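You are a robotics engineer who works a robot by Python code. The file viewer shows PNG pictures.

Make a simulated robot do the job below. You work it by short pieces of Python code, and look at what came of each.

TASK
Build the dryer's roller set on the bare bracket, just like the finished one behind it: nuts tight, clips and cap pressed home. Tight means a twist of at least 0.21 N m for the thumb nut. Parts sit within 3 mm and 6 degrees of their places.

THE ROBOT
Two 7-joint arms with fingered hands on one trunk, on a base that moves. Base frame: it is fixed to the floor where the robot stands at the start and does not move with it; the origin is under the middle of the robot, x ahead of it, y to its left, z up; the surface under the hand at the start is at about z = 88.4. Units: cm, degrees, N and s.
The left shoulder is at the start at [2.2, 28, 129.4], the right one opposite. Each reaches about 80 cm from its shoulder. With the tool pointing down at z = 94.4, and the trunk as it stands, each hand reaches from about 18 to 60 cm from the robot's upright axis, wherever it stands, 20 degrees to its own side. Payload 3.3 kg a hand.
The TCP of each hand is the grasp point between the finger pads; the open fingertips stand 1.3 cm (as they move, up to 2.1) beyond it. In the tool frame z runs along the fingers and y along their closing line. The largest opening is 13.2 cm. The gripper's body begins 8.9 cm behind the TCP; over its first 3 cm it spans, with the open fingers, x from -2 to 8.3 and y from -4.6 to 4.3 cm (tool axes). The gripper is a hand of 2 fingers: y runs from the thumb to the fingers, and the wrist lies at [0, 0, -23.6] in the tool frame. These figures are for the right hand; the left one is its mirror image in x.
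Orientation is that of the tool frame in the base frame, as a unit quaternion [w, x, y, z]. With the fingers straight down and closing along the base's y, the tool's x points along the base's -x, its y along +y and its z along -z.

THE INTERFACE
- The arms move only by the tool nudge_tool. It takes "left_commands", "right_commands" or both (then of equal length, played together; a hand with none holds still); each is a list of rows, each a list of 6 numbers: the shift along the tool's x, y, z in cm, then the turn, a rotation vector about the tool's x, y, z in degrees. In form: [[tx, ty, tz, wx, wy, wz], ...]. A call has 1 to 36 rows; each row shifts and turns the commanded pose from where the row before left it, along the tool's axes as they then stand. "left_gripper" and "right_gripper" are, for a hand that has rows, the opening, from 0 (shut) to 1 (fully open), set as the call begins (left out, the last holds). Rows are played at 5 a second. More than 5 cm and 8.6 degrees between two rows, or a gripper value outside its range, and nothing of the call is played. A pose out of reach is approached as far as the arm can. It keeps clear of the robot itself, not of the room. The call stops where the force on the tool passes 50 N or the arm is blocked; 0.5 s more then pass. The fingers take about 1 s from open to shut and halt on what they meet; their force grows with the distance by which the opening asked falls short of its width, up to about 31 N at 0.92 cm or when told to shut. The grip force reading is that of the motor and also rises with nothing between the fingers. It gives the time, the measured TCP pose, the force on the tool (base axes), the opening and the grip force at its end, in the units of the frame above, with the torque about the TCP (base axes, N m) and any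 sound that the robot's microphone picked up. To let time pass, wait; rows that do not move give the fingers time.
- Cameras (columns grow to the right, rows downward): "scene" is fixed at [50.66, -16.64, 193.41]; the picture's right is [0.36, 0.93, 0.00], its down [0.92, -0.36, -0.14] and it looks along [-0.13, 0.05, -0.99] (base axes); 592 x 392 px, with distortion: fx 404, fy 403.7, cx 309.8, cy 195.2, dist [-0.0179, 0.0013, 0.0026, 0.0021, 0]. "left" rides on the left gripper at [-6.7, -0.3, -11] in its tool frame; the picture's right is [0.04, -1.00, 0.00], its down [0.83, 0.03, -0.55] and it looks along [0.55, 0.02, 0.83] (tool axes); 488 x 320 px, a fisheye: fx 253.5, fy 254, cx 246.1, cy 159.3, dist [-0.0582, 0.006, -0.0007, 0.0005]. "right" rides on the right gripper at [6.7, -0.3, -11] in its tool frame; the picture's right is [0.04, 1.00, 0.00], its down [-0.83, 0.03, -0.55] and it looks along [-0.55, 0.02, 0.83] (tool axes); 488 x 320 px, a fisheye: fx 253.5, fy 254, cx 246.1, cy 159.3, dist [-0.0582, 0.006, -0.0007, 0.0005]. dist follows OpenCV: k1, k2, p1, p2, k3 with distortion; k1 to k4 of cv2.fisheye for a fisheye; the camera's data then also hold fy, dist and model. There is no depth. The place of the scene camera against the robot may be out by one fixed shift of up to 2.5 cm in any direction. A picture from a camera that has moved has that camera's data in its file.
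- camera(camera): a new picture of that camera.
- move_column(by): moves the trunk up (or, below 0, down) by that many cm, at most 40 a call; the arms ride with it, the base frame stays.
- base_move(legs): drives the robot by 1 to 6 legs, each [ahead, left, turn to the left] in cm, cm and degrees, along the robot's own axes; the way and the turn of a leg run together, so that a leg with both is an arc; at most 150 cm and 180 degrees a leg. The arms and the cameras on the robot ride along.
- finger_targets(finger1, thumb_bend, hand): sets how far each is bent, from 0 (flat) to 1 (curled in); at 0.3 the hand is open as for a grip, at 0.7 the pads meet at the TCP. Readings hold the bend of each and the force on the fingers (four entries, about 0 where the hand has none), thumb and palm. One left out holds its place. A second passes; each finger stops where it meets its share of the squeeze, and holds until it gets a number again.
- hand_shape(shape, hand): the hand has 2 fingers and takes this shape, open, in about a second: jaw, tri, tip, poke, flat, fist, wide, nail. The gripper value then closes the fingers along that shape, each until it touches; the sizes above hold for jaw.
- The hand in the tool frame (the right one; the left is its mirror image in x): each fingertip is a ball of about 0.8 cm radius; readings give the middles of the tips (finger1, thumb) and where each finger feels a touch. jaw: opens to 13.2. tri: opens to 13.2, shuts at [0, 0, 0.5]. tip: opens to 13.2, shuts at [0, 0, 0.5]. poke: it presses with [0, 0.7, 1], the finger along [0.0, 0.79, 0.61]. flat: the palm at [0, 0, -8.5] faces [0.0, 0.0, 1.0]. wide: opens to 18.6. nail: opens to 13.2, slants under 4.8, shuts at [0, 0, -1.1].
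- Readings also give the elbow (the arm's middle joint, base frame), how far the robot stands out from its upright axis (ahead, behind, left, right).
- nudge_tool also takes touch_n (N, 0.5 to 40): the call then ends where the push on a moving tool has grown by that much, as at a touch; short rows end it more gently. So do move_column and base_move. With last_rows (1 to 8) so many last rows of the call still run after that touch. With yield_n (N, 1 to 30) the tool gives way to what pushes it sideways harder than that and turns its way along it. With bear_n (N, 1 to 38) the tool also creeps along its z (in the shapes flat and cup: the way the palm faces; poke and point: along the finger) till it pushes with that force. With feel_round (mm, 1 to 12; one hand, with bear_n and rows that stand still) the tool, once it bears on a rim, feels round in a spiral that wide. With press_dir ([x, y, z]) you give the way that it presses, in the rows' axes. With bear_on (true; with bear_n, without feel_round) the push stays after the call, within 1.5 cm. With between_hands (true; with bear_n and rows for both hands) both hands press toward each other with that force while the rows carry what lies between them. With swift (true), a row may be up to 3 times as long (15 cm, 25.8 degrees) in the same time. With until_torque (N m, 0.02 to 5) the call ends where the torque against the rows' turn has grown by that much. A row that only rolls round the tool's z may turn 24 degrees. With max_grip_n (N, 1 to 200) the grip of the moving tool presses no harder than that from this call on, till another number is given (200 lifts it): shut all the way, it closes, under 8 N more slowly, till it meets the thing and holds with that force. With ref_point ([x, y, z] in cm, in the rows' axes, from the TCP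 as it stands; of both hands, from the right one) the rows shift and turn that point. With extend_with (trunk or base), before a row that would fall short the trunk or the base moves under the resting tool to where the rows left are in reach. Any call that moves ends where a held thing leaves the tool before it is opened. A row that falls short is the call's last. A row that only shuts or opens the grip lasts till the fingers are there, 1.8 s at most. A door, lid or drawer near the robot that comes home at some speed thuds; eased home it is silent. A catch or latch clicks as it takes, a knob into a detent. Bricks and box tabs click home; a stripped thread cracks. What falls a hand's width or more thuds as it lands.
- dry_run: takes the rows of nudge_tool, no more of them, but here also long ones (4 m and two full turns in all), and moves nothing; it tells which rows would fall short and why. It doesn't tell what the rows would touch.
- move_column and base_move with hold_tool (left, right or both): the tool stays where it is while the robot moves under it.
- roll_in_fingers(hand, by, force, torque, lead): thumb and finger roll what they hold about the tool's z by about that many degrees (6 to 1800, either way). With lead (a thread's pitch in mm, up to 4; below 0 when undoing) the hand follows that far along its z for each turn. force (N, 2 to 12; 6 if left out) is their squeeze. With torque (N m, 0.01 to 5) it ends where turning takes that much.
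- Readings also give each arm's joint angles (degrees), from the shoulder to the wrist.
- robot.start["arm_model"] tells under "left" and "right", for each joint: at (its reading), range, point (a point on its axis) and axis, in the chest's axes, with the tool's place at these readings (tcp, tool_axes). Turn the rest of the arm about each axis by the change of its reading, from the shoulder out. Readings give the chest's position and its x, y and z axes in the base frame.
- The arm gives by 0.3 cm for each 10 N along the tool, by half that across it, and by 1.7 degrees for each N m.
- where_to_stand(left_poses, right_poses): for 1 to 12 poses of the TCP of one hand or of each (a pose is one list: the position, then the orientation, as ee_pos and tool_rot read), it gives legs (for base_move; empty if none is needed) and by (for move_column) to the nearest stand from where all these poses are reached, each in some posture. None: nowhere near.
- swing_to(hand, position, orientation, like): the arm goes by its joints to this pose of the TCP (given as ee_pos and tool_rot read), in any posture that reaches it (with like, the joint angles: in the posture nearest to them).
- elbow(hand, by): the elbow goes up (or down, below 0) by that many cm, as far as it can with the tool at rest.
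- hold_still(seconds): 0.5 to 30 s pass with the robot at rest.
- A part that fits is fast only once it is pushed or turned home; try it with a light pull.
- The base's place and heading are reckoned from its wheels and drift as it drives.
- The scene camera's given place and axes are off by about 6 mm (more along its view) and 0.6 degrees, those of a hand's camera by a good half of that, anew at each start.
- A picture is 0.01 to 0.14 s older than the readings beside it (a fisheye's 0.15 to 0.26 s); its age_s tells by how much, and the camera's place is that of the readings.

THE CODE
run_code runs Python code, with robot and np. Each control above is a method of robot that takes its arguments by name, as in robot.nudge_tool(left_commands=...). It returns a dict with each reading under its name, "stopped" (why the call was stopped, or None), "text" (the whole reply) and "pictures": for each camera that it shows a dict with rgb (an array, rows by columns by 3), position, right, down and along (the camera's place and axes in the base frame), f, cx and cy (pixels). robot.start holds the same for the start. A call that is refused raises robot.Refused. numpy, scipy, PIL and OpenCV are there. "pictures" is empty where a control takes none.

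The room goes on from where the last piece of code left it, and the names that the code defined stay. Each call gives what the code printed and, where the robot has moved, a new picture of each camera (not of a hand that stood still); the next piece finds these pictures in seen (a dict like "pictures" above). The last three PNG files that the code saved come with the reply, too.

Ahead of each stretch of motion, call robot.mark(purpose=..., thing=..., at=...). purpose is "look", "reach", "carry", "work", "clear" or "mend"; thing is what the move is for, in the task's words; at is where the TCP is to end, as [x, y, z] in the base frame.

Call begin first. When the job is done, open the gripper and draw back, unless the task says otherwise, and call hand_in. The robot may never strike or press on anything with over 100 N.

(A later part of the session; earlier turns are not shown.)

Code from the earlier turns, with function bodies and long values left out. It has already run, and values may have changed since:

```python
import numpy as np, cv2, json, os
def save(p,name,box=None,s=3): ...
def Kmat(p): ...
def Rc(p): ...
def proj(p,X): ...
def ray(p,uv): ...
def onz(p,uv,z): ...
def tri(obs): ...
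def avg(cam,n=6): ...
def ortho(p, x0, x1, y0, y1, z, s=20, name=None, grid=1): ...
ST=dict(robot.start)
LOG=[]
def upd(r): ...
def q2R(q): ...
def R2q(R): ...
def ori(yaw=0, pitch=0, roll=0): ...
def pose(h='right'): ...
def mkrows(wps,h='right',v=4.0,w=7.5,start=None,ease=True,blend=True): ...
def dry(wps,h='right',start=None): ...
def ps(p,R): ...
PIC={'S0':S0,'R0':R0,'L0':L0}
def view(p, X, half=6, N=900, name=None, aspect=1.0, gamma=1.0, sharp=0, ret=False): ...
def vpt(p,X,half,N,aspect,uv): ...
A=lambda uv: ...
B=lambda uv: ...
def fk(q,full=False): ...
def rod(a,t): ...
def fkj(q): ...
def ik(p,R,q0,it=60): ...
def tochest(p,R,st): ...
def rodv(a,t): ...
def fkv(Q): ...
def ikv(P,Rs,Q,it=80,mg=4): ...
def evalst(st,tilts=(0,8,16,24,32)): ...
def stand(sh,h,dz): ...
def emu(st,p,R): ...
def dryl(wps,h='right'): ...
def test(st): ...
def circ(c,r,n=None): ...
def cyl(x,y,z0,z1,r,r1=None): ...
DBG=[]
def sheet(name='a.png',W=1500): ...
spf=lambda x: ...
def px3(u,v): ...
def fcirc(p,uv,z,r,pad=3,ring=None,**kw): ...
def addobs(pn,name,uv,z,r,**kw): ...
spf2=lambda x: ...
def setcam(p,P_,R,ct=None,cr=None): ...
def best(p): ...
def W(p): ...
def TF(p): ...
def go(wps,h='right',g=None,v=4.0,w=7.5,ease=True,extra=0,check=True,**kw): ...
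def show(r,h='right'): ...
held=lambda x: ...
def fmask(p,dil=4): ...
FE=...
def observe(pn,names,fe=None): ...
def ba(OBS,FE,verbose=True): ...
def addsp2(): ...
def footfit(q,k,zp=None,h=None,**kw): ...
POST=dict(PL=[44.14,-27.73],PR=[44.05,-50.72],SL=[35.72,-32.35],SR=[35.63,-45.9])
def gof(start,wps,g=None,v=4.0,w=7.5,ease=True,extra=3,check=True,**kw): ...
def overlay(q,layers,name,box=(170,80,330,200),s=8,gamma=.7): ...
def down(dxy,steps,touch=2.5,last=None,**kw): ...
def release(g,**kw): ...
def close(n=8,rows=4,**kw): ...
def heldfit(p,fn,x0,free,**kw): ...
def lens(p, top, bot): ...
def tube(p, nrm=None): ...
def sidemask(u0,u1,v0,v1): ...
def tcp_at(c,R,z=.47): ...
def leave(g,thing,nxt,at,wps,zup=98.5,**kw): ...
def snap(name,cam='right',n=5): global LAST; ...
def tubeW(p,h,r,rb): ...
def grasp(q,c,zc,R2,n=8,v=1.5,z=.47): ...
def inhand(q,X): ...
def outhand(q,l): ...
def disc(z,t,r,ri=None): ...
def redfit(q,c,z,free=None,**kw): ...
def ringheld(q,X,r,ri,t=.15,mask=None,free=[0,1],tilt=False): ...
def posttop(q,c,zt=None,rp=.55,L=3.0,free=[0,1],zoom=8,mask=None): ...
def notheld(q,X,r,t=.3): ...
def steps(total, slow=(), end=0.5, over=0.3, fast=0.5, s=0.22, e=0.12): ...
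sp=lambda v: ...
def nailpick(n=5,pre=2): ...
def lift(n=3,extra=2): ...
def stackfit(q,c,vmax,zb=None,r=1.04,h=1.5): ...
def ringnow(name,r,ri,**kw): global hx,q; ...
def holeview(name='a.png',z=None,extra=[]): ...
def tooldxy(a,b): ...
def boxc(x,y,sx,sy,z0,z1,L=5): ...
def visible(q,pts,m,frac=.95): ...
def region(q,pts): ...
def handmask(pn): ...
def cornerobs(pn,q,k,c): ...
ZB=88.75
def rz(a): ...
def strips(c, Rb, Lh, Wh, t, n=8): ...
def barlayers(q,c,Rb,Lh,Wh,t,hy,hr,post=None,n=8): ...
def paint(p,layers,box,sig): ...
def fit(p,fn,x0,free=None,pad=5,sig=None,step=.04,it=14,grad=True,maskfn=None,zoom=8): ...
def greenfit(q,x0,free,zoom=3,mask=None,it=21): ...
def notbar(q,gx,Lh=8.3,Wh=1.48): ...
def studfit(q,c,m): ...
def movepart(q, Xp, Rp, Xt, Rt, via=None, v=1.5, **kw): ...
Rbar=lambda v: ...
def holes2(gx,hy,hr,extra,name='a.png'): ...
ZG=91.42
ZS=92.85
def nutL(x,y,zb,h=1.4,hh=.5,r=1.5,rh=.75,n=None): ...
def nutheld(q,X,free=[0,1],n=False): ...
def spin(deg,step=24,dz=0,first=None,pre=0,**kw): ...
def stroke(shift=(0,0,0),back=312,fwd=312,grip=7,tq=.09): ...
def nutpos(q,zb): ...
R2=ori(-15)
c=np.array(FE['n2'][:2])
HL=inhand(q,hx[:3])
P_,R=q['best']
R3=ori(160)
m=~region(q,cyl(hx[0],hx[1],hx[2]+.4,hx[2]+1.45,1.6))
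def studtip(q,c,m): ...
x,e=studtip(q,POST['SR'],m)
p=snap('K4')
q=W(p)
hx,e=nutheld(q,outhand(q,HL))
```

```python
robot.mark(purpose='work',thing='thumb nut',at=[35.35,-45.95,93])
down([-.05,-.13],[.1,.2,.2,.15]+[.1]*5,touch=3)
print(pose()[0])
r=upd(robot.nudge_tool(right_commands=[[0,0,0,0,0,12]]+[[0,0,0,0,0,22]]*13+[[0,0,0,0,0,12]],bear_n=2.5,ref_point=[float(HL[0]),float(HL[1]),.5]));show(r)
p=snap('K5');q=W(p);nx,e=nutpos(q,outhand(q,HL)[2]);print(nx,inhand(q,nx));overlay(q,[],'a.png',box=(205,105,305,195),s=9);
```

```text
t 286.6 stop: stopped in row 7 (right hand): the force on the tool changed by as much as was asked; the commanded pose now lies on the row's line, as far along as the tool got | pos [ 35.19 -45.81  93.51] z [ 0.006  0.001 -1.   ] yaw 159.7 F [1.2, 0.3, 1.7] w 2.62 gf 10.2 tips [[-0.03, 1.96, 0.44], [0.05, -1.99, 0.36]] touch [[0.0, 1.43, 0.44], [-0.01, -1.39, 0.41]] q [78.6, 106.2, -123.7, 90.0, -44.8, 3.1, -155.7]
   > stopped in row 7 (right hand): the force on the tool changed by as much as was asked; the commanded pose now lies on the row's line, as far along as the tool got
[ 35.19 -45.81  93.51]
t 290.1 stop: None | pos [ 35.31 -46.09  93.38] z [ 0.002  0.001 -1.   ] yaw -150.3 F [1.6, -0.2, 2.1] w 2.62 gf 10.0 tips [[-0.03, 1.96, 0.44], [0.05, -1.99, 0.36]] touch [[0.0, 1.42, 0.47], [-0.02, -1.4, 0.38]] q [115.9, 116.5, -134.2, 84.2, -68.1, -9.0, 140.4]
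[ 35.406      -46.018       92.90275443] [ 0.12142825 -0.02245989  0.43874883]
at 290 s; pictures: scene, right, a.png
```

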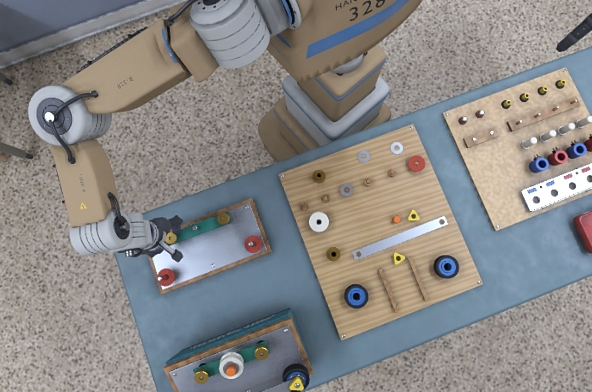

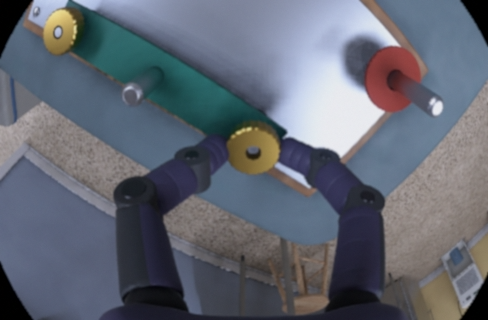

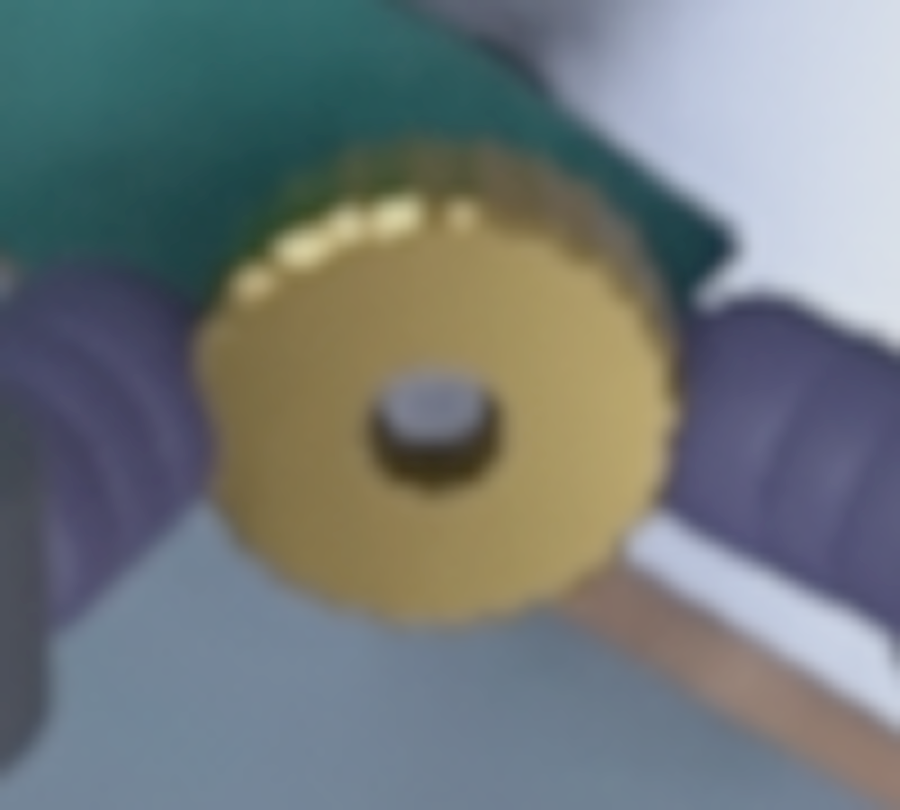

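```python
import inspect
print(ST['text'] if 'text' in ST else ST.keys())
p=snap('K6');q=W(p)
print(q['best'][0])
from PIL import Image
im=Image.fromarray(p['rgb']).crop((154,80,354,240)).resize((1000,800),Image.BICUBIC);im.save('k6.png')
for l in LOG[-14:]:
    print(l.get('time'),l.get('stopped'),l.get('right_ee_pos'),l.get('right_force'),l.get('right_wrist_torque'),l.get('right_width'),l.get('right_grasp_force'),l.get('right_joint angles')[-1])
```

```text
time: 290.1
left_ee_pos: [33.26, 41.6, 133.11]
left_tool_rot: [-0.002, -0.172, 0.985, 0.001]
left_force: [1.0, -0.5, 0.0]
left_wrist_torque: [-0.01, 0.01, 0.01]
left_width: 13.18
left_grasp_force: 0.1
left_shape: jaw
left_bend: [0.3, 0.3]
left_finger forces: [0.0, 0.0, 0.0, 0.0, 0.0, 0.0]
left_fingertips: [[0.0, 7.38, 0.55], [-0.06, -7.44, 0.46]]
left_joint angles: [142.9, 15.4, -114.9, 91.1, -83.0, 50.1, -112.7]
left_elbow: [13.02, 50.03, 160.62]
right_ee_pos: [35.31, -46.09, 93.38]
right_tool_rot: [0.0, 0.967, 0.256, 0.001]
right_force: [1.6, -0.2, 2.1]
right_wrist_torque: [0.0, 0.03, 0.03]
right_width: 2.62
right_grasp_force: 10.0
right_shape: tip
right_bend: [0.63, 0.62]
right_finger forces: [9.7, 0.0, 0.1, 0.0, 9.3, 0.0]
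right_fingertips: [[-0.03, 1.96, 0.44], [0.05, -1.99, 0.36]]
right_touch: [[0.0, 1.42, 0.47], [-0.02, -1.4, 0.38]]
right_joint angles: [115.9, 116.5, -134.2, 84.2, -68.1, -9.0, 140.4]
right_elbow: [17.04, -42.2, 131.77]
right joints allow a turn about the tool's z of: [40.0, -330.0]
trunk travel left (down, up): [-66.5, 9.6]
robot x, y, heading: [5.22, 11.81, 19.8]
stands out: [45.7, 28.7, 39.8, 71.2]
chest position: [5.32, 11.75, 138.6]
chest axes: [[0.9408, 0.339, -0.0032], [-0.339, 0.9408, 0.0019], [0.0037, -0.0007, 1.0]]
[ 35.31109693 -46.09863355  93.34120789]
250.9 stopped in row 13 (right hand): the torque grew by the amount asked; the commanded pose is now the measured one [35.28, -31.88, 93.11] [1.8, 3.0, 0.9] [0.03, -0.01, -0.01] 2.43 7.0 115.2
253.0 None [35.76, -31.84, 93.02] [0.1, -0.9, -0.3] [-0.02, 0.0, 0.0] 3.87 0.0 115.4
254.9 None [35.94, -32.62, 92.86] [0.3, 0.3, 0.9] [0.01, 0.02, 0.0] 3.88 0.1 72.8
256.3 None [35.58, -32.37, 92.97] [-0.6, -0.4, 0.3] [-0.02, 0.02, 0.07] 2.72 19.7 73.2
265.2 stopped in row 26 (right hand): the torque grew by the amount asked; the commanded pose is now the measured one [35.56, -32.36, 92.98] [-2.0, 0.1, 1.4] [0.02, -0.04, 0.24] 2.62 20.0 146.5
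266.4 stopped in row 4 (right hand): the torque grew by the amount asked; the commanded pose is now the measured one [35.59, -32.41, 92.92] [-2.3, 0.6, -0.5] [0.0, -0.02, 0.3] 2.61 19.9 150.9
267.6 None [35.58, -32.42, 92.9] [-1.0, 0.9, 0.1] [-0.02, 0.0, 0.03] 4.37 0.0 151.4
272.7 None [50.58, 17.69, 92.97] [-0.3, 1.0, -0.1] [-0.01, 0.01, 0.0] 4.41 0.0 90.3
273.6 None [50.3, 17.9, 90.29] [-0.5, 0.8, 0.2] [-0.04, 0.03, 0.04] 4.41 0.1 87.2
275.6 None [50.33, 17.88, 90.3] [0.1, 1.0, 0.2] [0.0, 0.0, -0.03] 2.59 9.9 87.3
282.1 None [35.27, -45.56, 97.5] [-0.5, 0.1, -1.0] [-0.01, 0.03, -0.01] 2.59 10.6 -159.4
284.6 stopped in row 10 (right hand): the force on the tool changed by as much as was asked; the commanded pose now lies on the row's line, as far along as the tool got [35.24, -45.73, 94.23] [-0.9, -2.1, -0.8] [-0.03, 0.01, -0.01] 2.59 9.7 -157.7
286.6 stopped in row 7 (right hand): the force on the tool changed by as much as was asked; the commanded pose now lies on the row's line, as far along as the tool got [35.19, -45.81, 93.51] [1.2, 0.3, 1.7] [-0.04, 0.01, 0.01] 2.62 10.2 -155.7
290.1 None [35.31, -46.09, 93.38] [1.6, -0.2, 2.1] [0.0, 0.03, 0.03] 2.62 10.0 140.4
at 290 s; pictures: k6.png
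```

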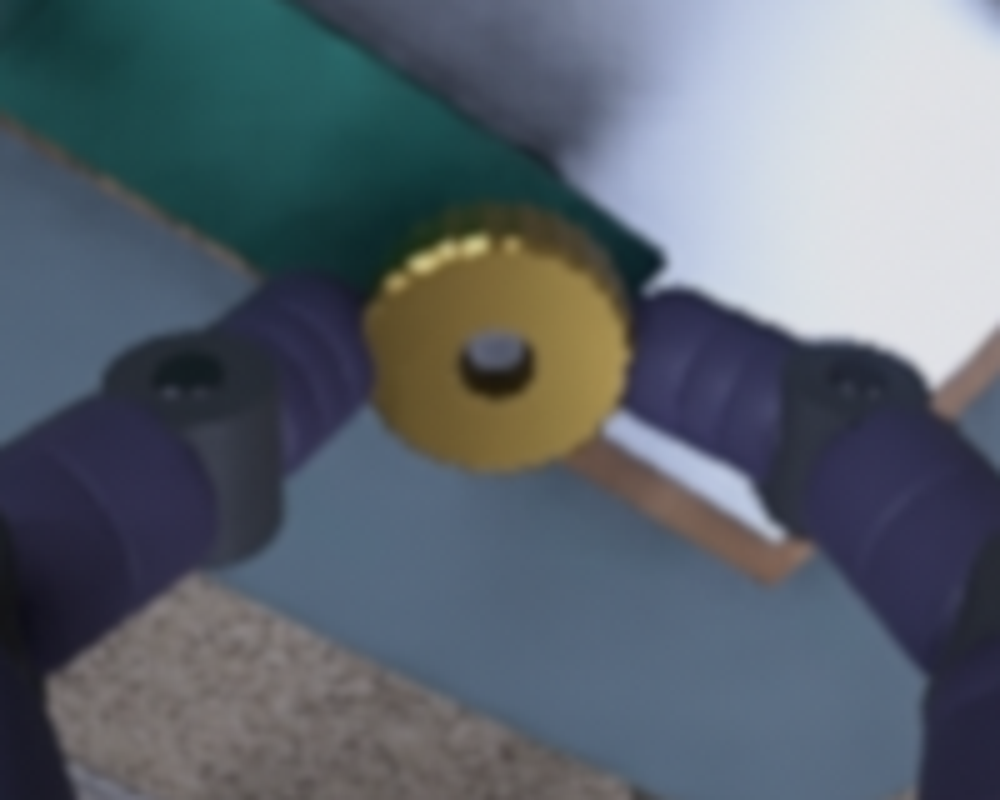

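```python
for l in LOG[-45:-12]:
    print(l.get('time'),(l.get('stopped') or '')[:60],l.get('right_ee_pos'),l.get('right_force'),l.get('right_wrist_torque'),l.get('right_width'),l.get('right_grasp_force'),l.get('right_joint angles')[-1])
print(nutpos(q,91.42+.45),nutpos(q,91.42+.55))
```

```text
129.7  [40.19, 12.25, 91.56] [0.6, -0.5, -0.3] [-0.02, 0.02, 0.04] 3.67 5.2 55.9
135.1  [46.14, -49.24, 97.51] [0.0, 0.7, -0.2] [0.01, -0.03, -0.01] 3.57 4.9 -20.7
136.7  [43.96, -50.68, 95.98] [-0.4, 0.0, 0.2] [0.0, -0.02, -0.02] 3.57 5.0 -19.1
138.7 stopped in row 7 (right hand): the force on the tool changed [43.91, -50.62, 95.45] [0.3, -0.4, 0.2] [0.0, 0.01, 0.04] 3.61 5.2 -18.3
143.2 stopped in row 18 (right hand): the force on the tool change [43.72, -50.65, 91.12] [0.3, -0.1, 1.7] [0.02, 0.01, 0.03] 3.56 4.8 -9.3
144.3  [43.73, -50.65, 91.08] [0.0, -0.2, -0.6] [0.01, 0.01, 0.0] 4.86 0.1 -9.2
149.4  [45.46, 12.4, 93.44] [0.3, 0.5, 0.9] [0.0, -0.02, 0.0] 4.86 0.1 92.0
150.7  [45.26, 12.42, 90.43] [-0.2, 0.1, -0.1] [0.01, 0.0, -0.02] 2.35 0.0 88.2
152.7  [45.27, 12.41, 90.42] [-0.2, 0.4, 0.3] [-0.02, -0.02, -0.01] 0.97 11.8 88.2
154.0  [45.34, 12.58, 94.31] [0.3, 0.1, -2.0] [0.02, 0.02, 0.01] 0.94 12.0 92.4
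158.5  [35.47, -38.92, 98.25] [0.3, 0.8, -2.2] [0.03, -0.04, 0.03] 0.81 11.7 17.5
161.3  [35.64, -39.06, 93.66] [0.3, 0.5, -1.8] [-0.01, -0.01, 0.0] 0.81 12.0 17.2
163.8 stopped in row 9 (right hand): the force on the tool changed [35.64, -39.17, 92.78] [-0.4, 0.8, -0.4] [0.01, -0.02, -0.04] 0.82 12.2 17.1
165.1  [35.67, -39.19, 92.8] [0.0, 0.0, -0.1] [-0.01, 0.01, -0.01] 2.42 0.2 17.1
169.1  [51.38, 1.78, 95.85] [-0.8, -0.2, 0.0] [0.0, -0.02, -0.01] 2.42 0.1 57.0
170.0  [51.4, 1.73, 95.89] [-0.1, 0.3, 0.7] [0.01, 0.02, 0.03] 12.55 0.1 57.0
172.1  [51.4, 2.03, 92.94] [0.4, -0.6, 0.2] [-0.02, 0.0, -0.01] 4.21 0.0 53.4
173.1  [51.57, 2.05, 90.39] [-0.9, -0.2, 0.2] [0.04, 0.01, 0.01] 4.23 0.0 51.4
174.9  [51.57, 2.04, 90.38] [0.4, -0.1, -0.6] [-0.02, 0.0, 0.01] 2.6 9.7 51.4
178.6  [35.48, -31.92, 97.52] [0.3, -0.4, -0.6] [-0.03, 0.0, -0.01] 2.6 9.9 34.6
181.5 stopped in row 12 (right hand): the force on the tool change [35.6, -32.27, 94.39] [-0.3, -0.9, 0.3] [0.03, -0.01, 0.0] 2.63 10.3 31.0
184.2  [35.51, -32.15, 93.46] [0.1, -1.8, -0.1] [-0.01, 0.01, -0.05] 2.63 9.7 161.3
185.3  [35.47, -32.09, 93.36] [-1.6, -0.5, 3.9] [0.02, -0.01, 0.03] 2.64 9.9 160.8
220.5  [35.47, -32.32, 93.48] [-0.1, 0.5, -0.2] [0.06, 0.01, 0.02] 3.54 0.0 -17.2
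222.4  [35.66, -32.14, 93.13] [0.1, -0.7, -0.6] [0.02, 0.01, 0.0] 3.54 0.0 -160.4
226.2  [35.67, -32.2, 93.02] [-1.7, -0.5, 0.6] [0.0, -0.02, 0.01] 2.44 7.0 150.8
230.3  [35.27, -32.49, 93.01] [-1.2, -0.6, -0.3] [0.08, -0.07, -0.03] 3.44 0.0 -159.4
234.2  [35.61, -32.29, 92.79] [1.0, -1.2, 0.4] [-0.04, -0.02, 0.02] 2.53 7.1 151.1
238.3  [35.96, -32.13, 92.91] [-0.5, 0.4, 1.8] [-0.07, 0.02, -0.03] 3.57 0.1 -160.8
242.2  [35.69, -32.33, 93.01] [1.7, -0.6, 0.2] [0.04, -0.01, 0.05] 2.58 6.7 150.7
246.8  [35.28, -32.32, 93.14] [-0.4, -0.7, -0.6] [-0.01, 0.0, 0.02] 3.66 0.0 -161.3
250.9 stopped in row 13 (right hand): the torque grew by the amoun [35.28, -31.88, 93.11] [1.8, 3.0, 0.9] [0.03, -0.01, -0.01] 2.43 7.0 115.2
253.0  [35.76, -31.84, 93.02] [0.1, -0.9, -0.3] [-0.02, 0.0, 0.0] 3.87 0.0 115.4
(array([ 35.437, -45.99 ,  92.97 ]), 31.4) (array([ 35.484, -45.943,  93.07 ]), 30.7)
at 290 s; pictures: none, as the robot has not moved
```

```python
NC=np.array([35.42,-46.0])
def stroke2(z,back=312,fwd=312,grip=7,tq=.09):
    P_,R=pose();sh=np.r_[NC-P_[:2],z-P_[2]]
    d=[float(v) for v in R.T@sh]
    spin(-back,pre=1,first=d+[0,0,0],right_gripper=3.9/13.2)
    return spin(fwd,pre=1,right_gripper=0,max_grip_n=grip,until_torque=tq)
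robot.mark(purpose='work',thing='right thumb nut',at=[35.42,-46.0,93.05])
r=stroke2(93.25,back=300)
if not r['stopped']: r=stroke2(93.15)
p=snap('K7');q=W(p);print(q['best'][0],nutpos(q,91.42+.3))
Image.fromarray(p['rgb']).crop((154,80,354,240)).resize((1000,800),Image.BICUBIC).save('k7.png')
```

```text
t 294.2 stop: None | pos [ 35.45 -45.82  93.17] z [-0.     0.006 -1.   ] yaw 150.0 F [0.2, 0.5, -0.4] w 3.95 gf 0.0 tips [[0.04, 2.76, 0.52], [-0.01, -2.8, 0.39]] touch None q [61.9, 103.4, -114.3, 90.3, -38.0, 6.3, -141.9]
   torque [-0.03, 0.0, 0.01] turn left [340.0, -30.0]
t 298.4 stop: None | pos [ 35.44 -45.83  93.15] z [ 0.002  0.002 -1.   ] yaw -162.3 F [0.9, -1.0, -0.5] w 2.64 gf 7.4 tips [[0.01, 2.09, 0.45], [0.03, -2.01, 0.43]] touch [[-0.04, 1.54, 0.52], [0.0, -1.44, 0.4]] q [118.8, 117.6, -134.5, 83.9, -69.9, -10.8, 151.5]
   torque [0.0, 0.01, 0.06] turn left [20.0, -340.0]
t 302.7 stop: None | pos [ 35.48 -45.98  93.32] z [ 0.007  0.002 -1.   ] yaw 150.1 F [-0.3, -0.2, 0.5] w 3.95 gf 0.1 tips [[-0.03, 2.77, 0.5], [-0.03, -2.82, 0.38]] touch None q [58.2, 103.6, -111.7, 90.7, -36.7, 6.6, -141.4]
   torque [-0.01, 0.02, 0.04] turn left [340.0, -30.0]
t 306.8 stop: None | pos [ 35.4  -46.01  93.09] z [ 0.002  0.    -1.   ] yaw -162.2 F [1.1, 1.3, -0.4] w 2.6 gf 6.9 tips [[-0.05, 1.84, 0.49], [-0.09, -2.19, 0.45]] touch [[0.02, 1.32, 0.55], [-0.02, -1.52, 0.39]] q [118.4, 117.3, -135.3, 83.3, -68.7, -10.2, 151.0]
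   torque [-0.01, -0.03, 0.04] turn left [30.0, -340.0]
[ 35.44532964 -46.07295992  93.14305833] (array([ 35.548, -45.888,  92.82 ]), 21.0)
at 307 s; pictures: scene, right, k7.png
```

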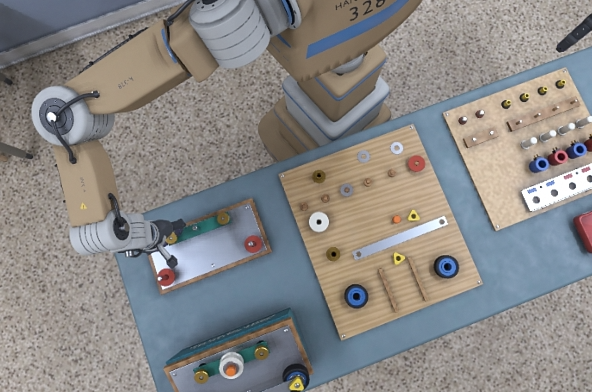

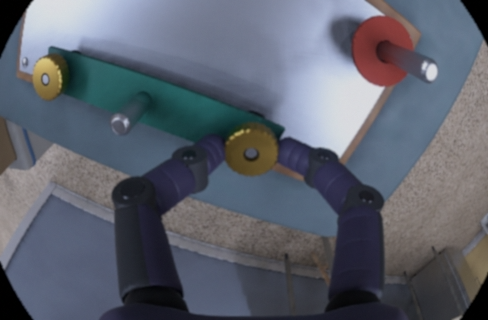

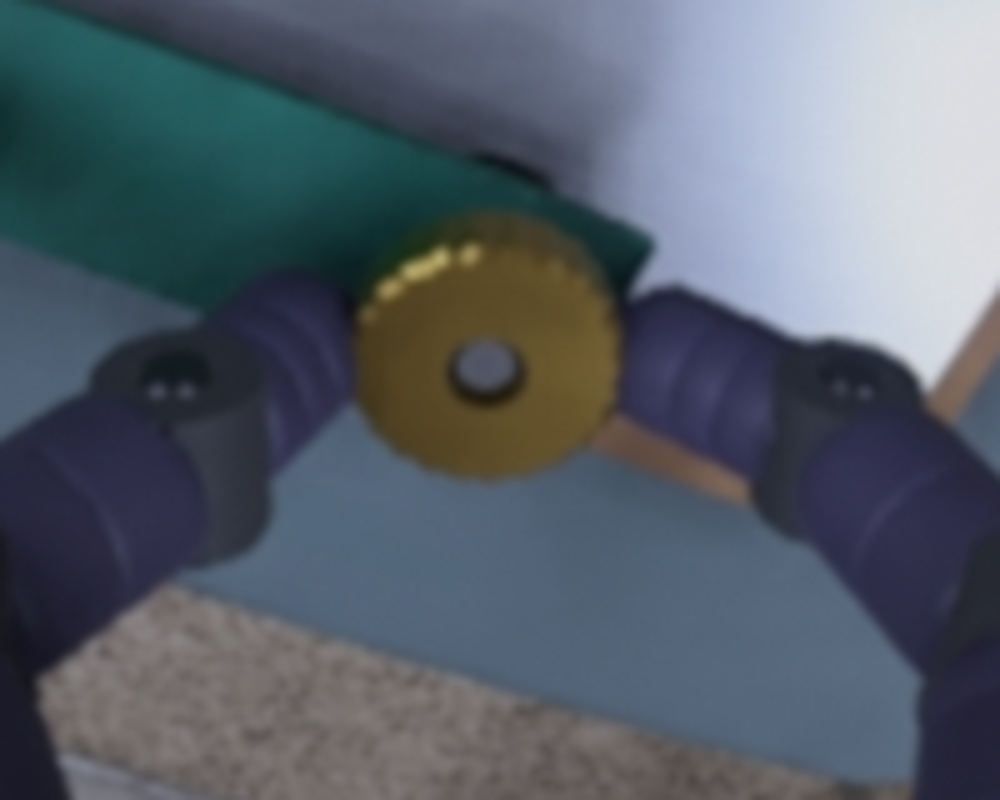

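```python
NC=np.array([35.45,-45.97])
r=stroke2(93.12)
if not r['stopped']: 
    p=snap('K8a');r=stroke2(93.1)
p=snap('K8');q=W(p);print(q['best'][0],nutpos(q,91.42+.05))
Image.fromarray(p['rgb']).crop((154,80,354,240)).resize((1000,800),Image.BICUBIC).save('k8.png')
```

```text
t 310.9 stop: None | pos [ 35.45 -46.01  93.22] z [ 0.003  0.003 -1.   ] yaw 150.0 F [1.5, 1.0, -0.6] w 3.92 gf 0.0 tips [[0.06, 2.64, 0.44], [-0.03, -2.84, 0.48]] touch None q [57.3, 103.6, -110.7, 90.6, -37.0, 7.0, -141.2]
   torque [-0.01, 0.03, 0.02] turn left [340.0, -30.0]
t 315.0 stop: None | pos [ 35.4  -45.99  93.21] z [ 0.004  0.003 -1.   ] yaw -162.6 F [1.2, 0.3, 0.7] w 2.5 gf 6.4 tips [[-0.01, 1.89, 0.57], [-0.01, -2.07, 0.53]] touch [[0.11, 1.45, 0.49], [-0.16, -1.46, 0.56]] q [112.5, 115.2, -133.8, 85.0, -65.7, -7.3, 154.2]
   torque [0.0, -0.01, 0.03] turn left [20.0, -340.0]
t 319.1 stop: None | pos [ 35.38 -46.01  92.98] z [-0.004  0.001 -1.   ] yaw 150.2 F [-0.1, 0.2, 0.3] w 3.88 gf 0.1 tips [[0.04, 2.73, 0.57], [-0.01, -2.81, 0.54]] touch None q [52.9, 103.2, -107.6, 91.0, -35.7, 7.1, -140.3]
   torque [0.02, -0.01, 0.01] turn left [340.0, -30.0]
t 323.0 stop: stopped in row 13 (right hand): the torque grew by the amount asked; the commanded pose is now the measured one | pos [ 35.41 -46.13  93.08] z [-0.003  0.001 -1.   ] yaw -118.8 F [-1.5, -4.0, 0.0] w 2.37 gf 7.0 tips [[0.04, 2.01, 0.48], [-0.06, -2.09, 0.49]] touch [[0.16, 1.45, 0.48], [0.17, -1.47, 0.48]] q [100.0, 111.1, -130.7, 87.2, -58.3, -2.1, 115.2]
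   > stopped in row 13 (right hand): the torque grew by the amount asked; the commanded pose is now the measured one
   torque [0.03, 0.02, -0.01] turn left [70.0, -300.0]
[ 35.33904774 -46.182322    93.11352858] (array([ 35.154, -46.355,  92.57 ]), 57.8)
at 323 s; pictures: scene, right, k8.png
```

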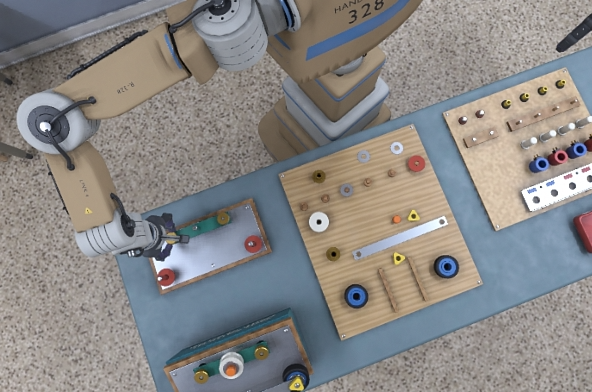

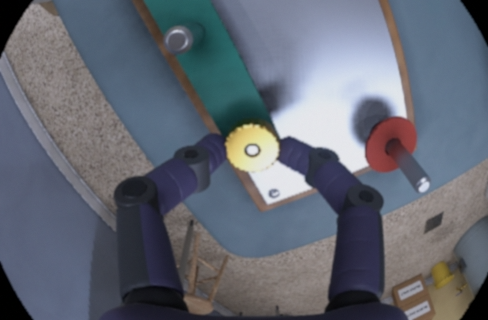

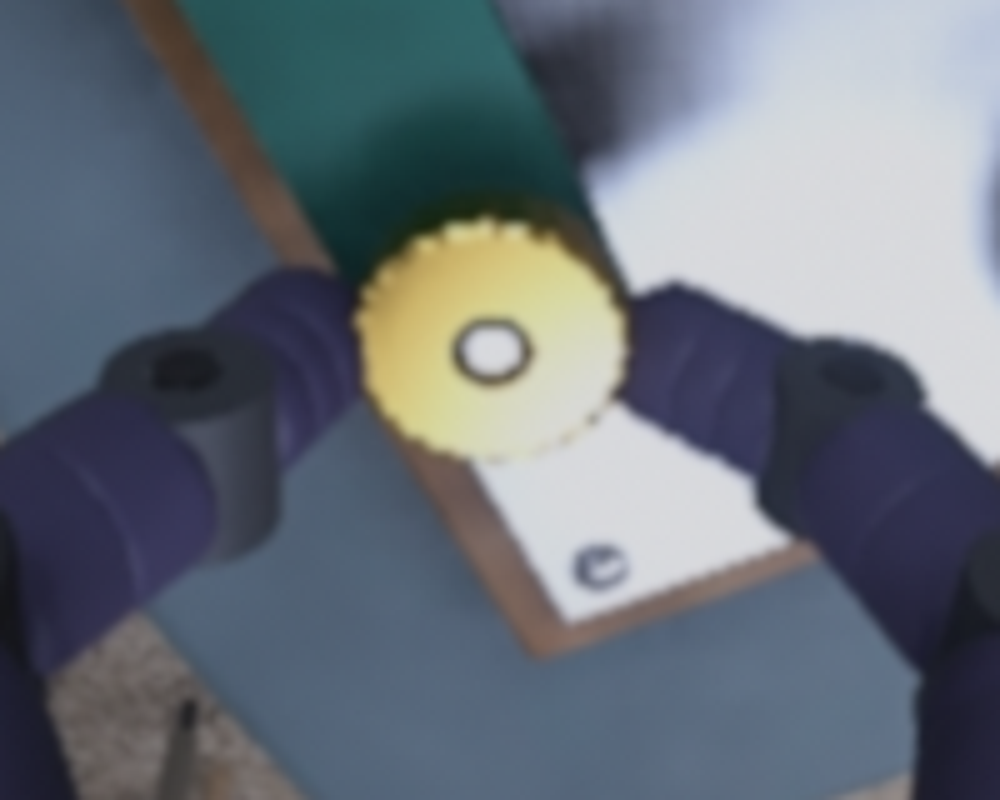

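```python
P_,R=pose();sh=np.r_[np.array([35.42,-46.02])-P_[:2],93.05-P_[2]]
spin(-96,pre=1,first=[float(v) for v in R.T@sh]+[0,0,0],right_gripper=3.9/13.2,post=1)
p=snap('K9');q=W(p);print(q['best'][0]);X,e=nutpos(q,91.42+.05);print(X,e,inhand(q,X))
Image.fromarray(p['rgb']).crop((154,80,354,240)).resize((1000,800),Image.BICUBIC).save('k9.png')
```

```text
t 326.1 stop: None | pos [ 35.45 -45.9   93.14] z [ 0.001  0.006 -1.   ] yaw -22.3 F [-0.3, 0.1, 0.3] w 3.76 gf 0.0 tips [[0.03, 2.77, 0.58], [-0.04, -2.81, 0.48]] touch None q [76.8, 106.4, -120.6, 90.0, -46.4, 4.0, 26.0]
   torque [0.02, 0.03, -0.01] turn left [160.0, -200.0]
[ 35.48975414 -45.9667301   93.16727267]
[ 35.593 -45.9    92.57 ] 20.0 [-0.07173986  0.09753882  0.59765109]
at 326 s; pictures: scene, right, k9.png
```

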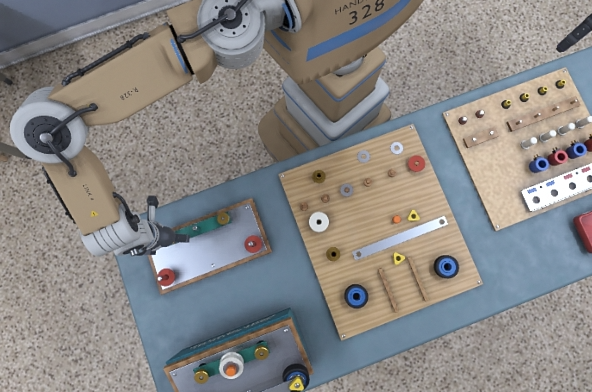

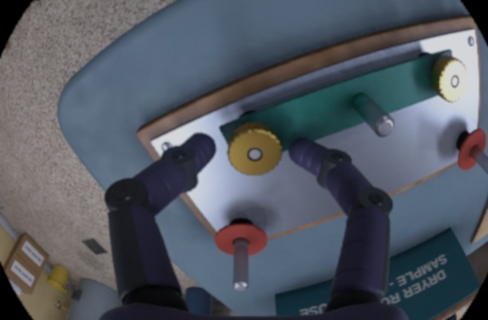

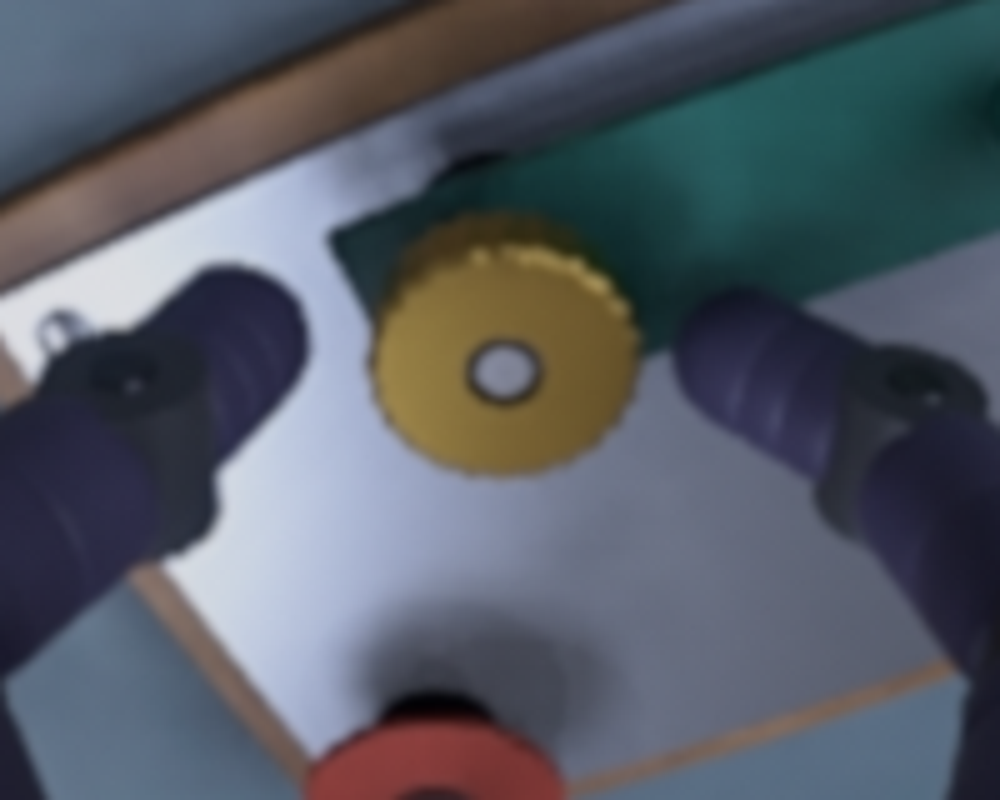

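```python
r=upd(robot.nudge_tool(right_commands=[[-.05,.05,.08,0,0,0]]+[[0]*6]*2,right_gripper=0,max_grip_n=20));show(r);print(r['right_wrist_torque'])
r=spin(141,step=4,until_torque=.26)
p=snap('K10');q=W(p)
Image.fromarray(p['rgb']).crop((154,80,354,240)).resize((1000,800),Image.BICUBIC).save('k10.png')
```

```text
t 327.2 stop: None | pos [ 35.65 -45.82  93.02] z [-0.001  0.006 -1.   ] yaw -22.5 F [-0.1, 0.28, 0.52] w 1.89 gf 19.6 tips [[0.01, 1.78, 0.47], [-0.02, -1.76, 0.49]] touch [[0.01, 1.45, 0.47], [-0.11, -1.48, 0.43]] q [76.9, 106.1, -121.1, 89.7, -46.1, 4.1, 26.4]
[0.04, 0.0, 0.04]
t 330.2 stop: stopped in row 9 (right hand): the torque grew by the amount asked; the commanded pose is now the measured one | pos [ 35.81 -46.24  93.03] z [ 0.008 -0.002 -1.   ] yaw -52.0 F [2.2, -2.8, 0.1] w 1.83 gf 19.8 tips [[0.06, 1.74, 0.45], [-0.03, -1.74, 0.41]] touch [[-0.03, 1.31, 0.48], [0.07, -1.56, 0.44]] q [86.8, 107.1, -127.0, 88.0, -49.3, 2.1, 53.2]
   > stopped in row 9 (right hand): the torque grew by the amount asked; the commanded pose is now the measured one
   torque [-0.03, 0.0, 0.21] turn left [140.0, -230.0]
at 330 s; pictures: scene, right, k10.png
```

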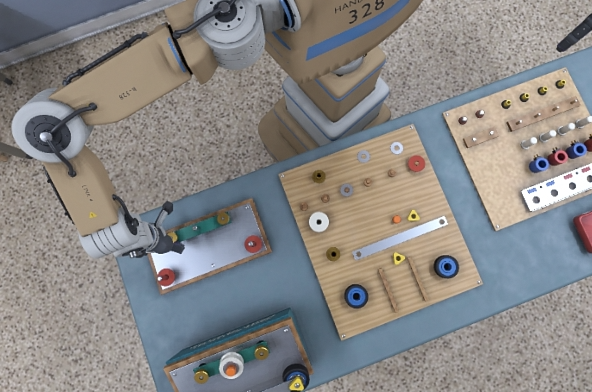

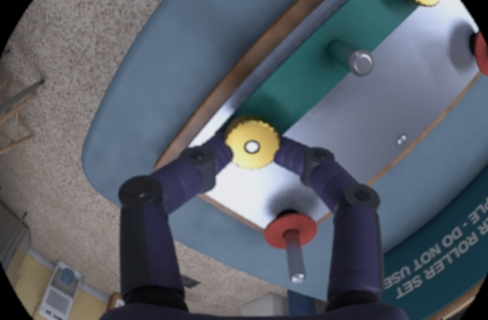

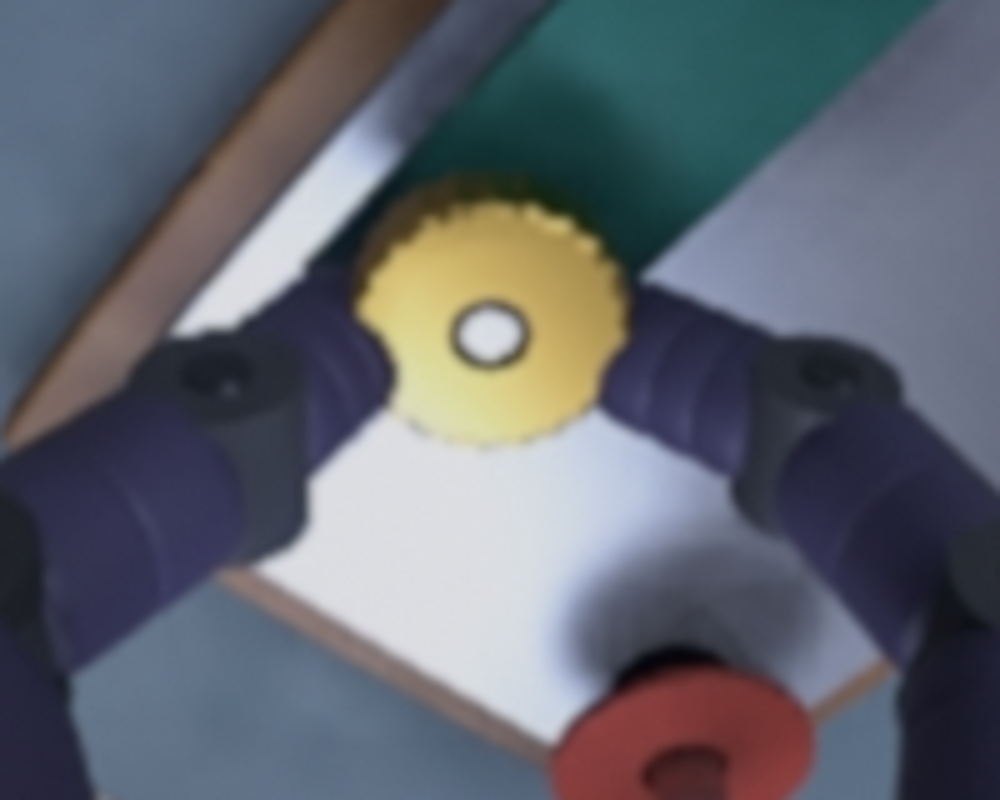

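```python
r=spin(12,step=2,until_torque=.11)
T=[]
for i in range(6):
    pp=robot.camera(camera='right');T.append(pp.get('right_wrist_torque'))
print(T)
p=snap('K11');q=W(p)
Image.fromarray(p['rgb']).crop((154,80,354,240)).resize((1000,800),Image.BICUBIC).save('k11.png')
```

```text
t 331.8 stop: None | pos [ 35.9  -46.52  92.96] z [ 0.011 -0.012 -1.   ] yaw -64.4 F [5.6, -11.8, -0.9] w 1.71 gf 20.3 tips [[-0.06, 1.45, 0.43], [-0.07, -1.7, 0.43]] touch [[0.07, 1.12, 0.4], [0.17, -1.32, 0.5]] q [88.3, 107.6, -127.3, 88.1, -50.2, 0.9, 65.2]
   torque [-0.06, 0.0, 0.15] turn left [120.0, -250.0]
[None, None, None, None, None, None]
at 332 s; pictures: scene, right, k11.png
```

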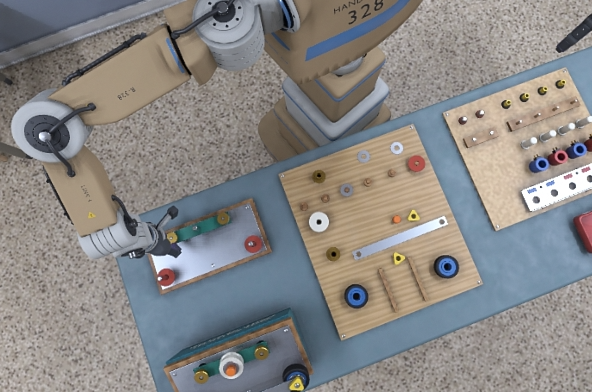

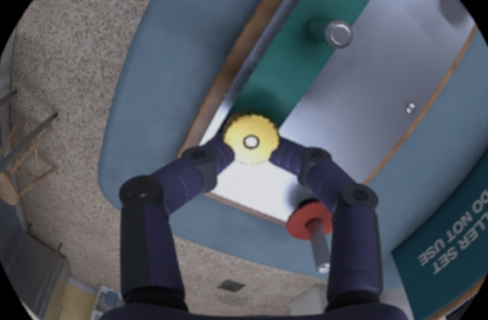

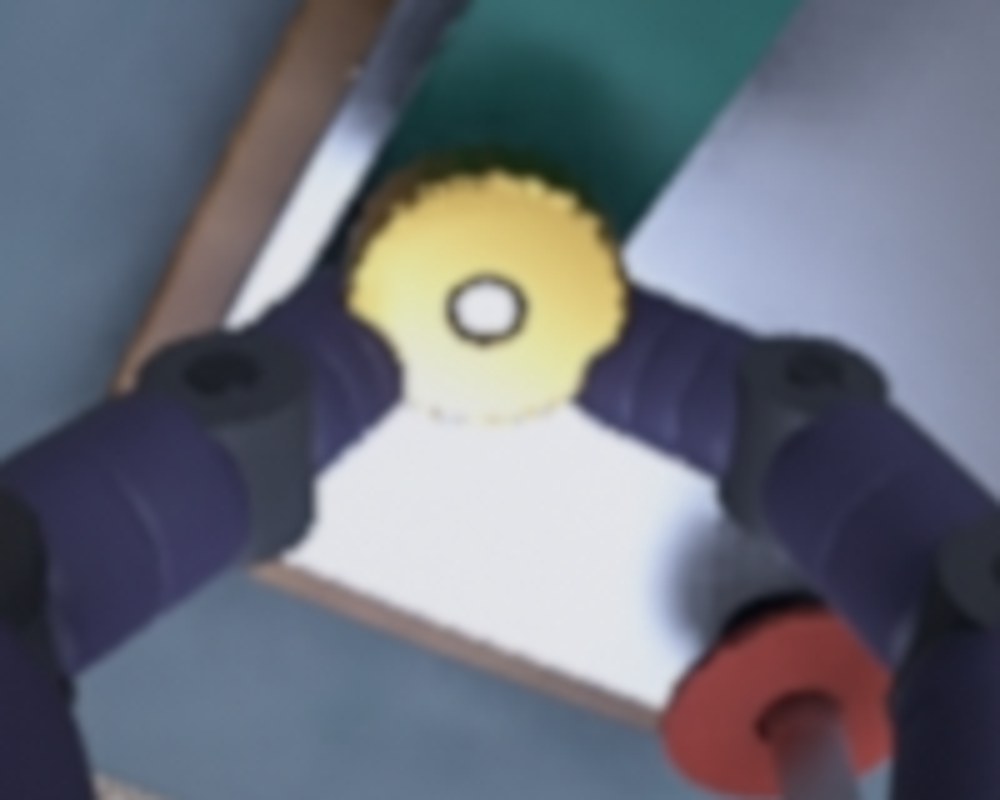

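```python
for l in LOG:
    t=l.get('time')
    if t and (250<t<268 or t>322):
        print(t,l.get('right_ee_pos'),l.get('right_force'),l.get('right_wrist_torque'),l.get('right_width'),l.get('right_grasp_force'),l.get('right_fingertips'),l.get('right_touch'),l.get('right_bend'),l.get('right_finger forces'))
print([k for k in PIC if k[0] in 'JK'])
print(nutpos(q,91.42))
```

```text
250.9 [35.28, -31.88, 93.11] [1.8, 3.0, 0.9] [0.03, -0.01, -0.01] 2.43 7.0 [[0.0, 2.07, 0.49], [0.02, -1.87, 0.41]] [[-0.21, 1.67, 0.53], [-0.16, -1.21, 0.44]] [0.62, 0.63] [7.1, 0.0, 0.0, 0.0, 4.6, 0.0]
253.0 [35.76, -31.84, 93.02] [0.1, -0.9, -0.3] [-0.02, 0.0, 0.0] 3.87 0.0 [[-0.04, 2.6, 0.5], [0.03, -2.66, 0.36]] None [0.59, 0.58] [0.1, 0.1, 0.0, 0.0, 0.0, 0.0]
254.9 [35.94, -32.62, 92.86] [0.3, 0.3, 0.9] [0.01, 0.02, 0.0] 3.88 0.1 [[-0.04, 2.6, 0.5], [0.03, -2.66, 0.36]] [None, [-0.28, -3.01, 1.45]] [0.59, 0.58] [0.0, 0.0, 0.0, 0.0, 0.5, 0.1]
256.3 [35.58, -32.37, 92.97] [-0.6, -0.4, 0.3] [-0.02, 0.02, 0.07] 2.72 19.7 [[0.05, 1.92, 0.38], [0.01, -2.06, 0.36]] [[-0.03, 1.43, 0.35], [0.0, -1.58, 0.37]] [0.64, 0.62] [17.1, 0.1, 0.0, 0.1, 18.0, 0.0]
265.2 [35.56, -32.36, 92.98] [-2.0, 0.1, 1.4] [0.02, -0.04, 0.24] 2.62 20.0 [[0.05, 1.92, 0.38], [0.01, -2.06, 0.36]] [[-0.06, 1.37, 0.55], [0.08, -1.46, 0.42]] [0.64, 0.62] [19.5, 0.1, 0.0, 0.1, 20.5, 0.0]
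266.4 [35.59, -32.41, 92.92] [-2.3, 0.6, -0.5] [0.0, -0.02, 0.3] 2.61 19.9 [[0.05, 1.92, 0.38], [0.01, -2.06, 0.36]] [[-0.15, 1.39, 0.43], [0.06, -1.52, 0.41]] [0.64, 0.62] [18.6, 0.0, 0.0, 0.0, 20.2, 0.0]
267.6 [35.58, -32.42, 92.9] [-1.0, 0.9, 0.1] [-0.02, 0.0, 0.03] 4.37 0.0 [[-0.07, 2.93, 0.47], [-0.01, -3.09, 0.37]] None [0.58, 0.57] [0.0, 0.0, 0.0, 0.0, 0.0, 0.0]
323.0 [35.41, -46.13, 93.08] [-1.5, -4.0, 0.0] [0.03, 0.02, -0.01] 2.37 7.0 [[0.04, 2.01, 0.48], [-0.06, -2.09, 0.49]] [[0.16, 1.45, 0.48], [0.17, -1.47, 0.48]] [0.63, 0.63] [6.6, 0.0, 0.0, 0.0, 6.0, 0.1]
326.1 [35.45, -45.9, 93.14] [-0.3, 0.1, 0.3] [0.02, 0.03, -0.01] 3.76 0.0 [[0.03, 2.77, 0.58], [-0.04, -2.81, 0.48]] None [0.58, 0.59] [0.1, 0.0, 0.0, 0.0, 0.0, 0.0]
327.2 [35.65, -45.82, 93.02] [0.4, 0.2, 0.2] [0.04, 0.0, 0.04] 1.89 19.6 [[0.01, 1.78, 0.47], [-0.02, -1.76, 0.49]] [[0.01, 1.45, 0.47], [-0.11, -1.48, 0.43]] [0.64, 0.64] [14.6, 0.1, 0.0, 0.0, 14.0, 0.1]
330.2 [35.81, -46.24, 93.03] [2.2, -2.8, 0.1] [-0.03, 0.0, 0.21] 1.83 19.8 [[0.06, 1.74, 0.45], [-0.03, -1.74, 0.41]] [[-0.03, 1.31, 0.48], [0.07, -1.56, 0.44]] [0.65, 0.64] [17.7, 0.0, 0.0, 0.0, 21.5, 0.0]
331.8 [35.9, -46.52, 92.96] [5.6, -11.8, -0.9] [-0.06, 0.0, 0.15] 1.71 20.3 [[-0.06, 1.45, 0.43], [-0.07, -1.7, 0.43]] [[0.07, 1.12, 0.4], [0.17, -1.32, 0.5]] [0.66, 0.65] [16.2, 0.0, 0.1, 0.0, 22.3, 0.0]
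['J1', 'J2', 'J3', 'J4', 'J5', 'J6', 'J7', 'J8', 'J9', 'J10', 'J11', 'J12', 'K1', 'K2', 'K3', 'K4', 'K5', 'K6', 'K7', 'K8a', 'K8', 'K9', 'K10', 'K11']
(array([ 36.029, -46.852,  92.52 ]), 78.8)
at 332 s; pictures: none, as the robot has not moved
```

```python
robot.mark(purpose='mend',thing='right thumb nut',at=[35.5,-45.97,92.98])
P_,R=pose();sh=np.r_[np.array([35.5,-45.97])-P_[:2],92.98-P_[2]]
r=upd(robot.nudge_tool(right_commands=[[0]*6]*1+[[float(v) for v in R.T@sh/2]+[0,0,0]]*2+[[0]*6]*2,right_gripper=3.9/13.2));show(r)
p=snap('K12');q=W(p);print(q['best'][0]);X,e=nutpos(q,91.42);print(X,e,inhand(q,X))
Image.fromarray(p['rgb']).crop((154,80,354,240)).resize((1000,800),Image.BICUBIC).save('k12.png')
```

```text
t 334.5 stop: None | pos [ 35.28 -45.73  93.  ] z [ 0.003 -0.002 -1.   ] yaw -64.6 F [-0.15, -0.26, 0.01] w 3.88 gf 0.0 tips [[0.01, 2.68, 0.57], [0.01, -2.74, 0.51]] touch None q [87.7, 108.2, -127.1, 89.8, -50.2, 0.6, 66.0]
[ 35.2976409  -45.80820859  92.98888888]
[ 35.456 -46.054  92.52 ] 28.2 [-0.28868705  0.03589067  0.46980788]
at 335 s; pictures: scene, right, k12.png
```

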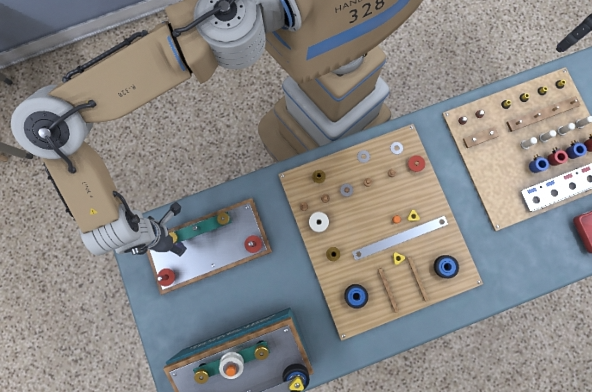

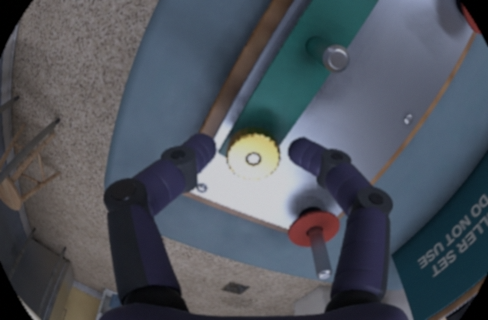

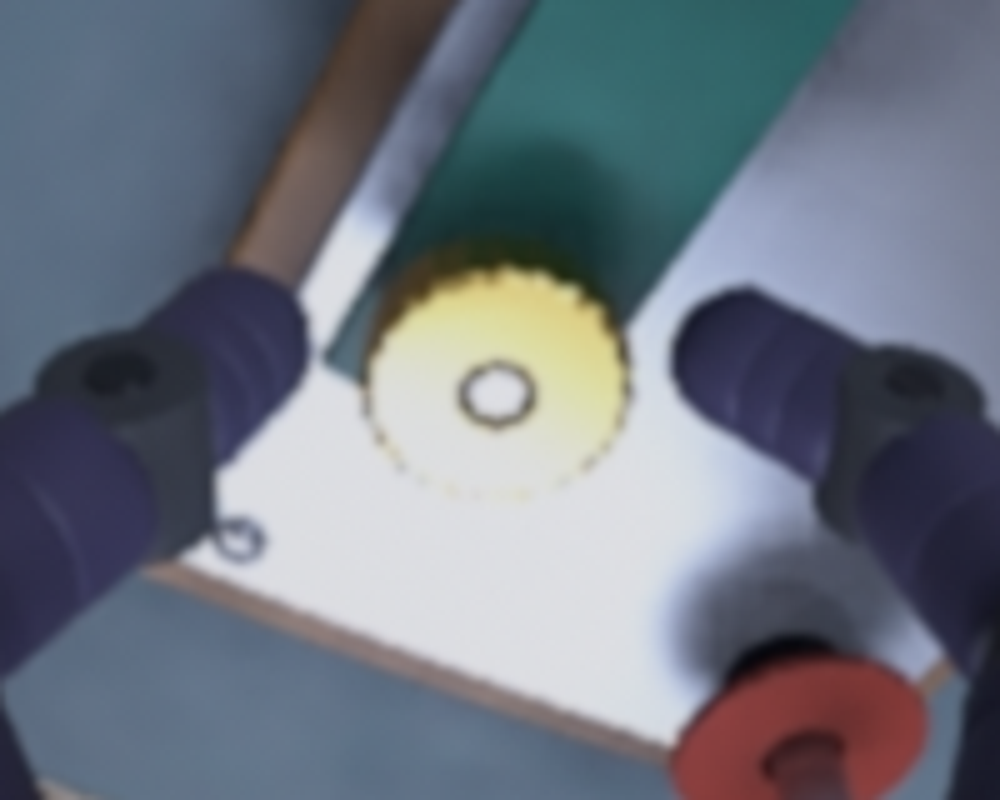

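```python
r=upd(robot.nudge_tool(right_commands=[[-.26,.03,0,0,0,0],[0]*6]));show(r)
r=close(20,rows=3);print(r['right_wrist_torque'])
p=snap('K13');q=W(p);print(q['best'][0]);X,e=nutpos(q,91.42);print(X,e,inhand(q,X))
Image.fromarray(p['rgb']).crop((154,80,354,240)).resize((1000,800),Image.BICUBIC).save('k13.png')
```

```text
t 335.4 stop: None | pos [ 35.41 -45.95  92.94] z [ 0.003 -0.002 -1.   ] yaw -64.6 F [-0.8, 0.4, 0.4] w 3.88 gf 0.0 tips [[0.01, 2.68, 0.57], [0.01, -2.74, 0.51]] touch None q [87.7, 107.8, -127.4, 89.1, -50.0, 1.1, 65.8]
t 336.9 stop: None | pos [ 35.39 -45.98  92.95] z [ 0.003 -0.002 -1.   ] yaw -64.5 F [-0.29, -0.05, 0.16] w 2.41 gf 19.9 tips [[0.02, 1.86, 0.55], [-0.11, -2.06, 0.3]] touch [[-0.11, 1.52, 0.46], [0.1, -1.35, 0.35]] q [87.7, 107.8, -127.3, 89.1, -50.0, 1.1, 65.7]
[-0.05, 0.03, 0.08]
[ 35.43452314 -46.02071453  92.95230235]
[ 35.394 -46.134  92.52 ] 40.4 [-0.08298959 -0.08658958  0.43240724]
at 337 s; pictures: scene, right, k13.png
```

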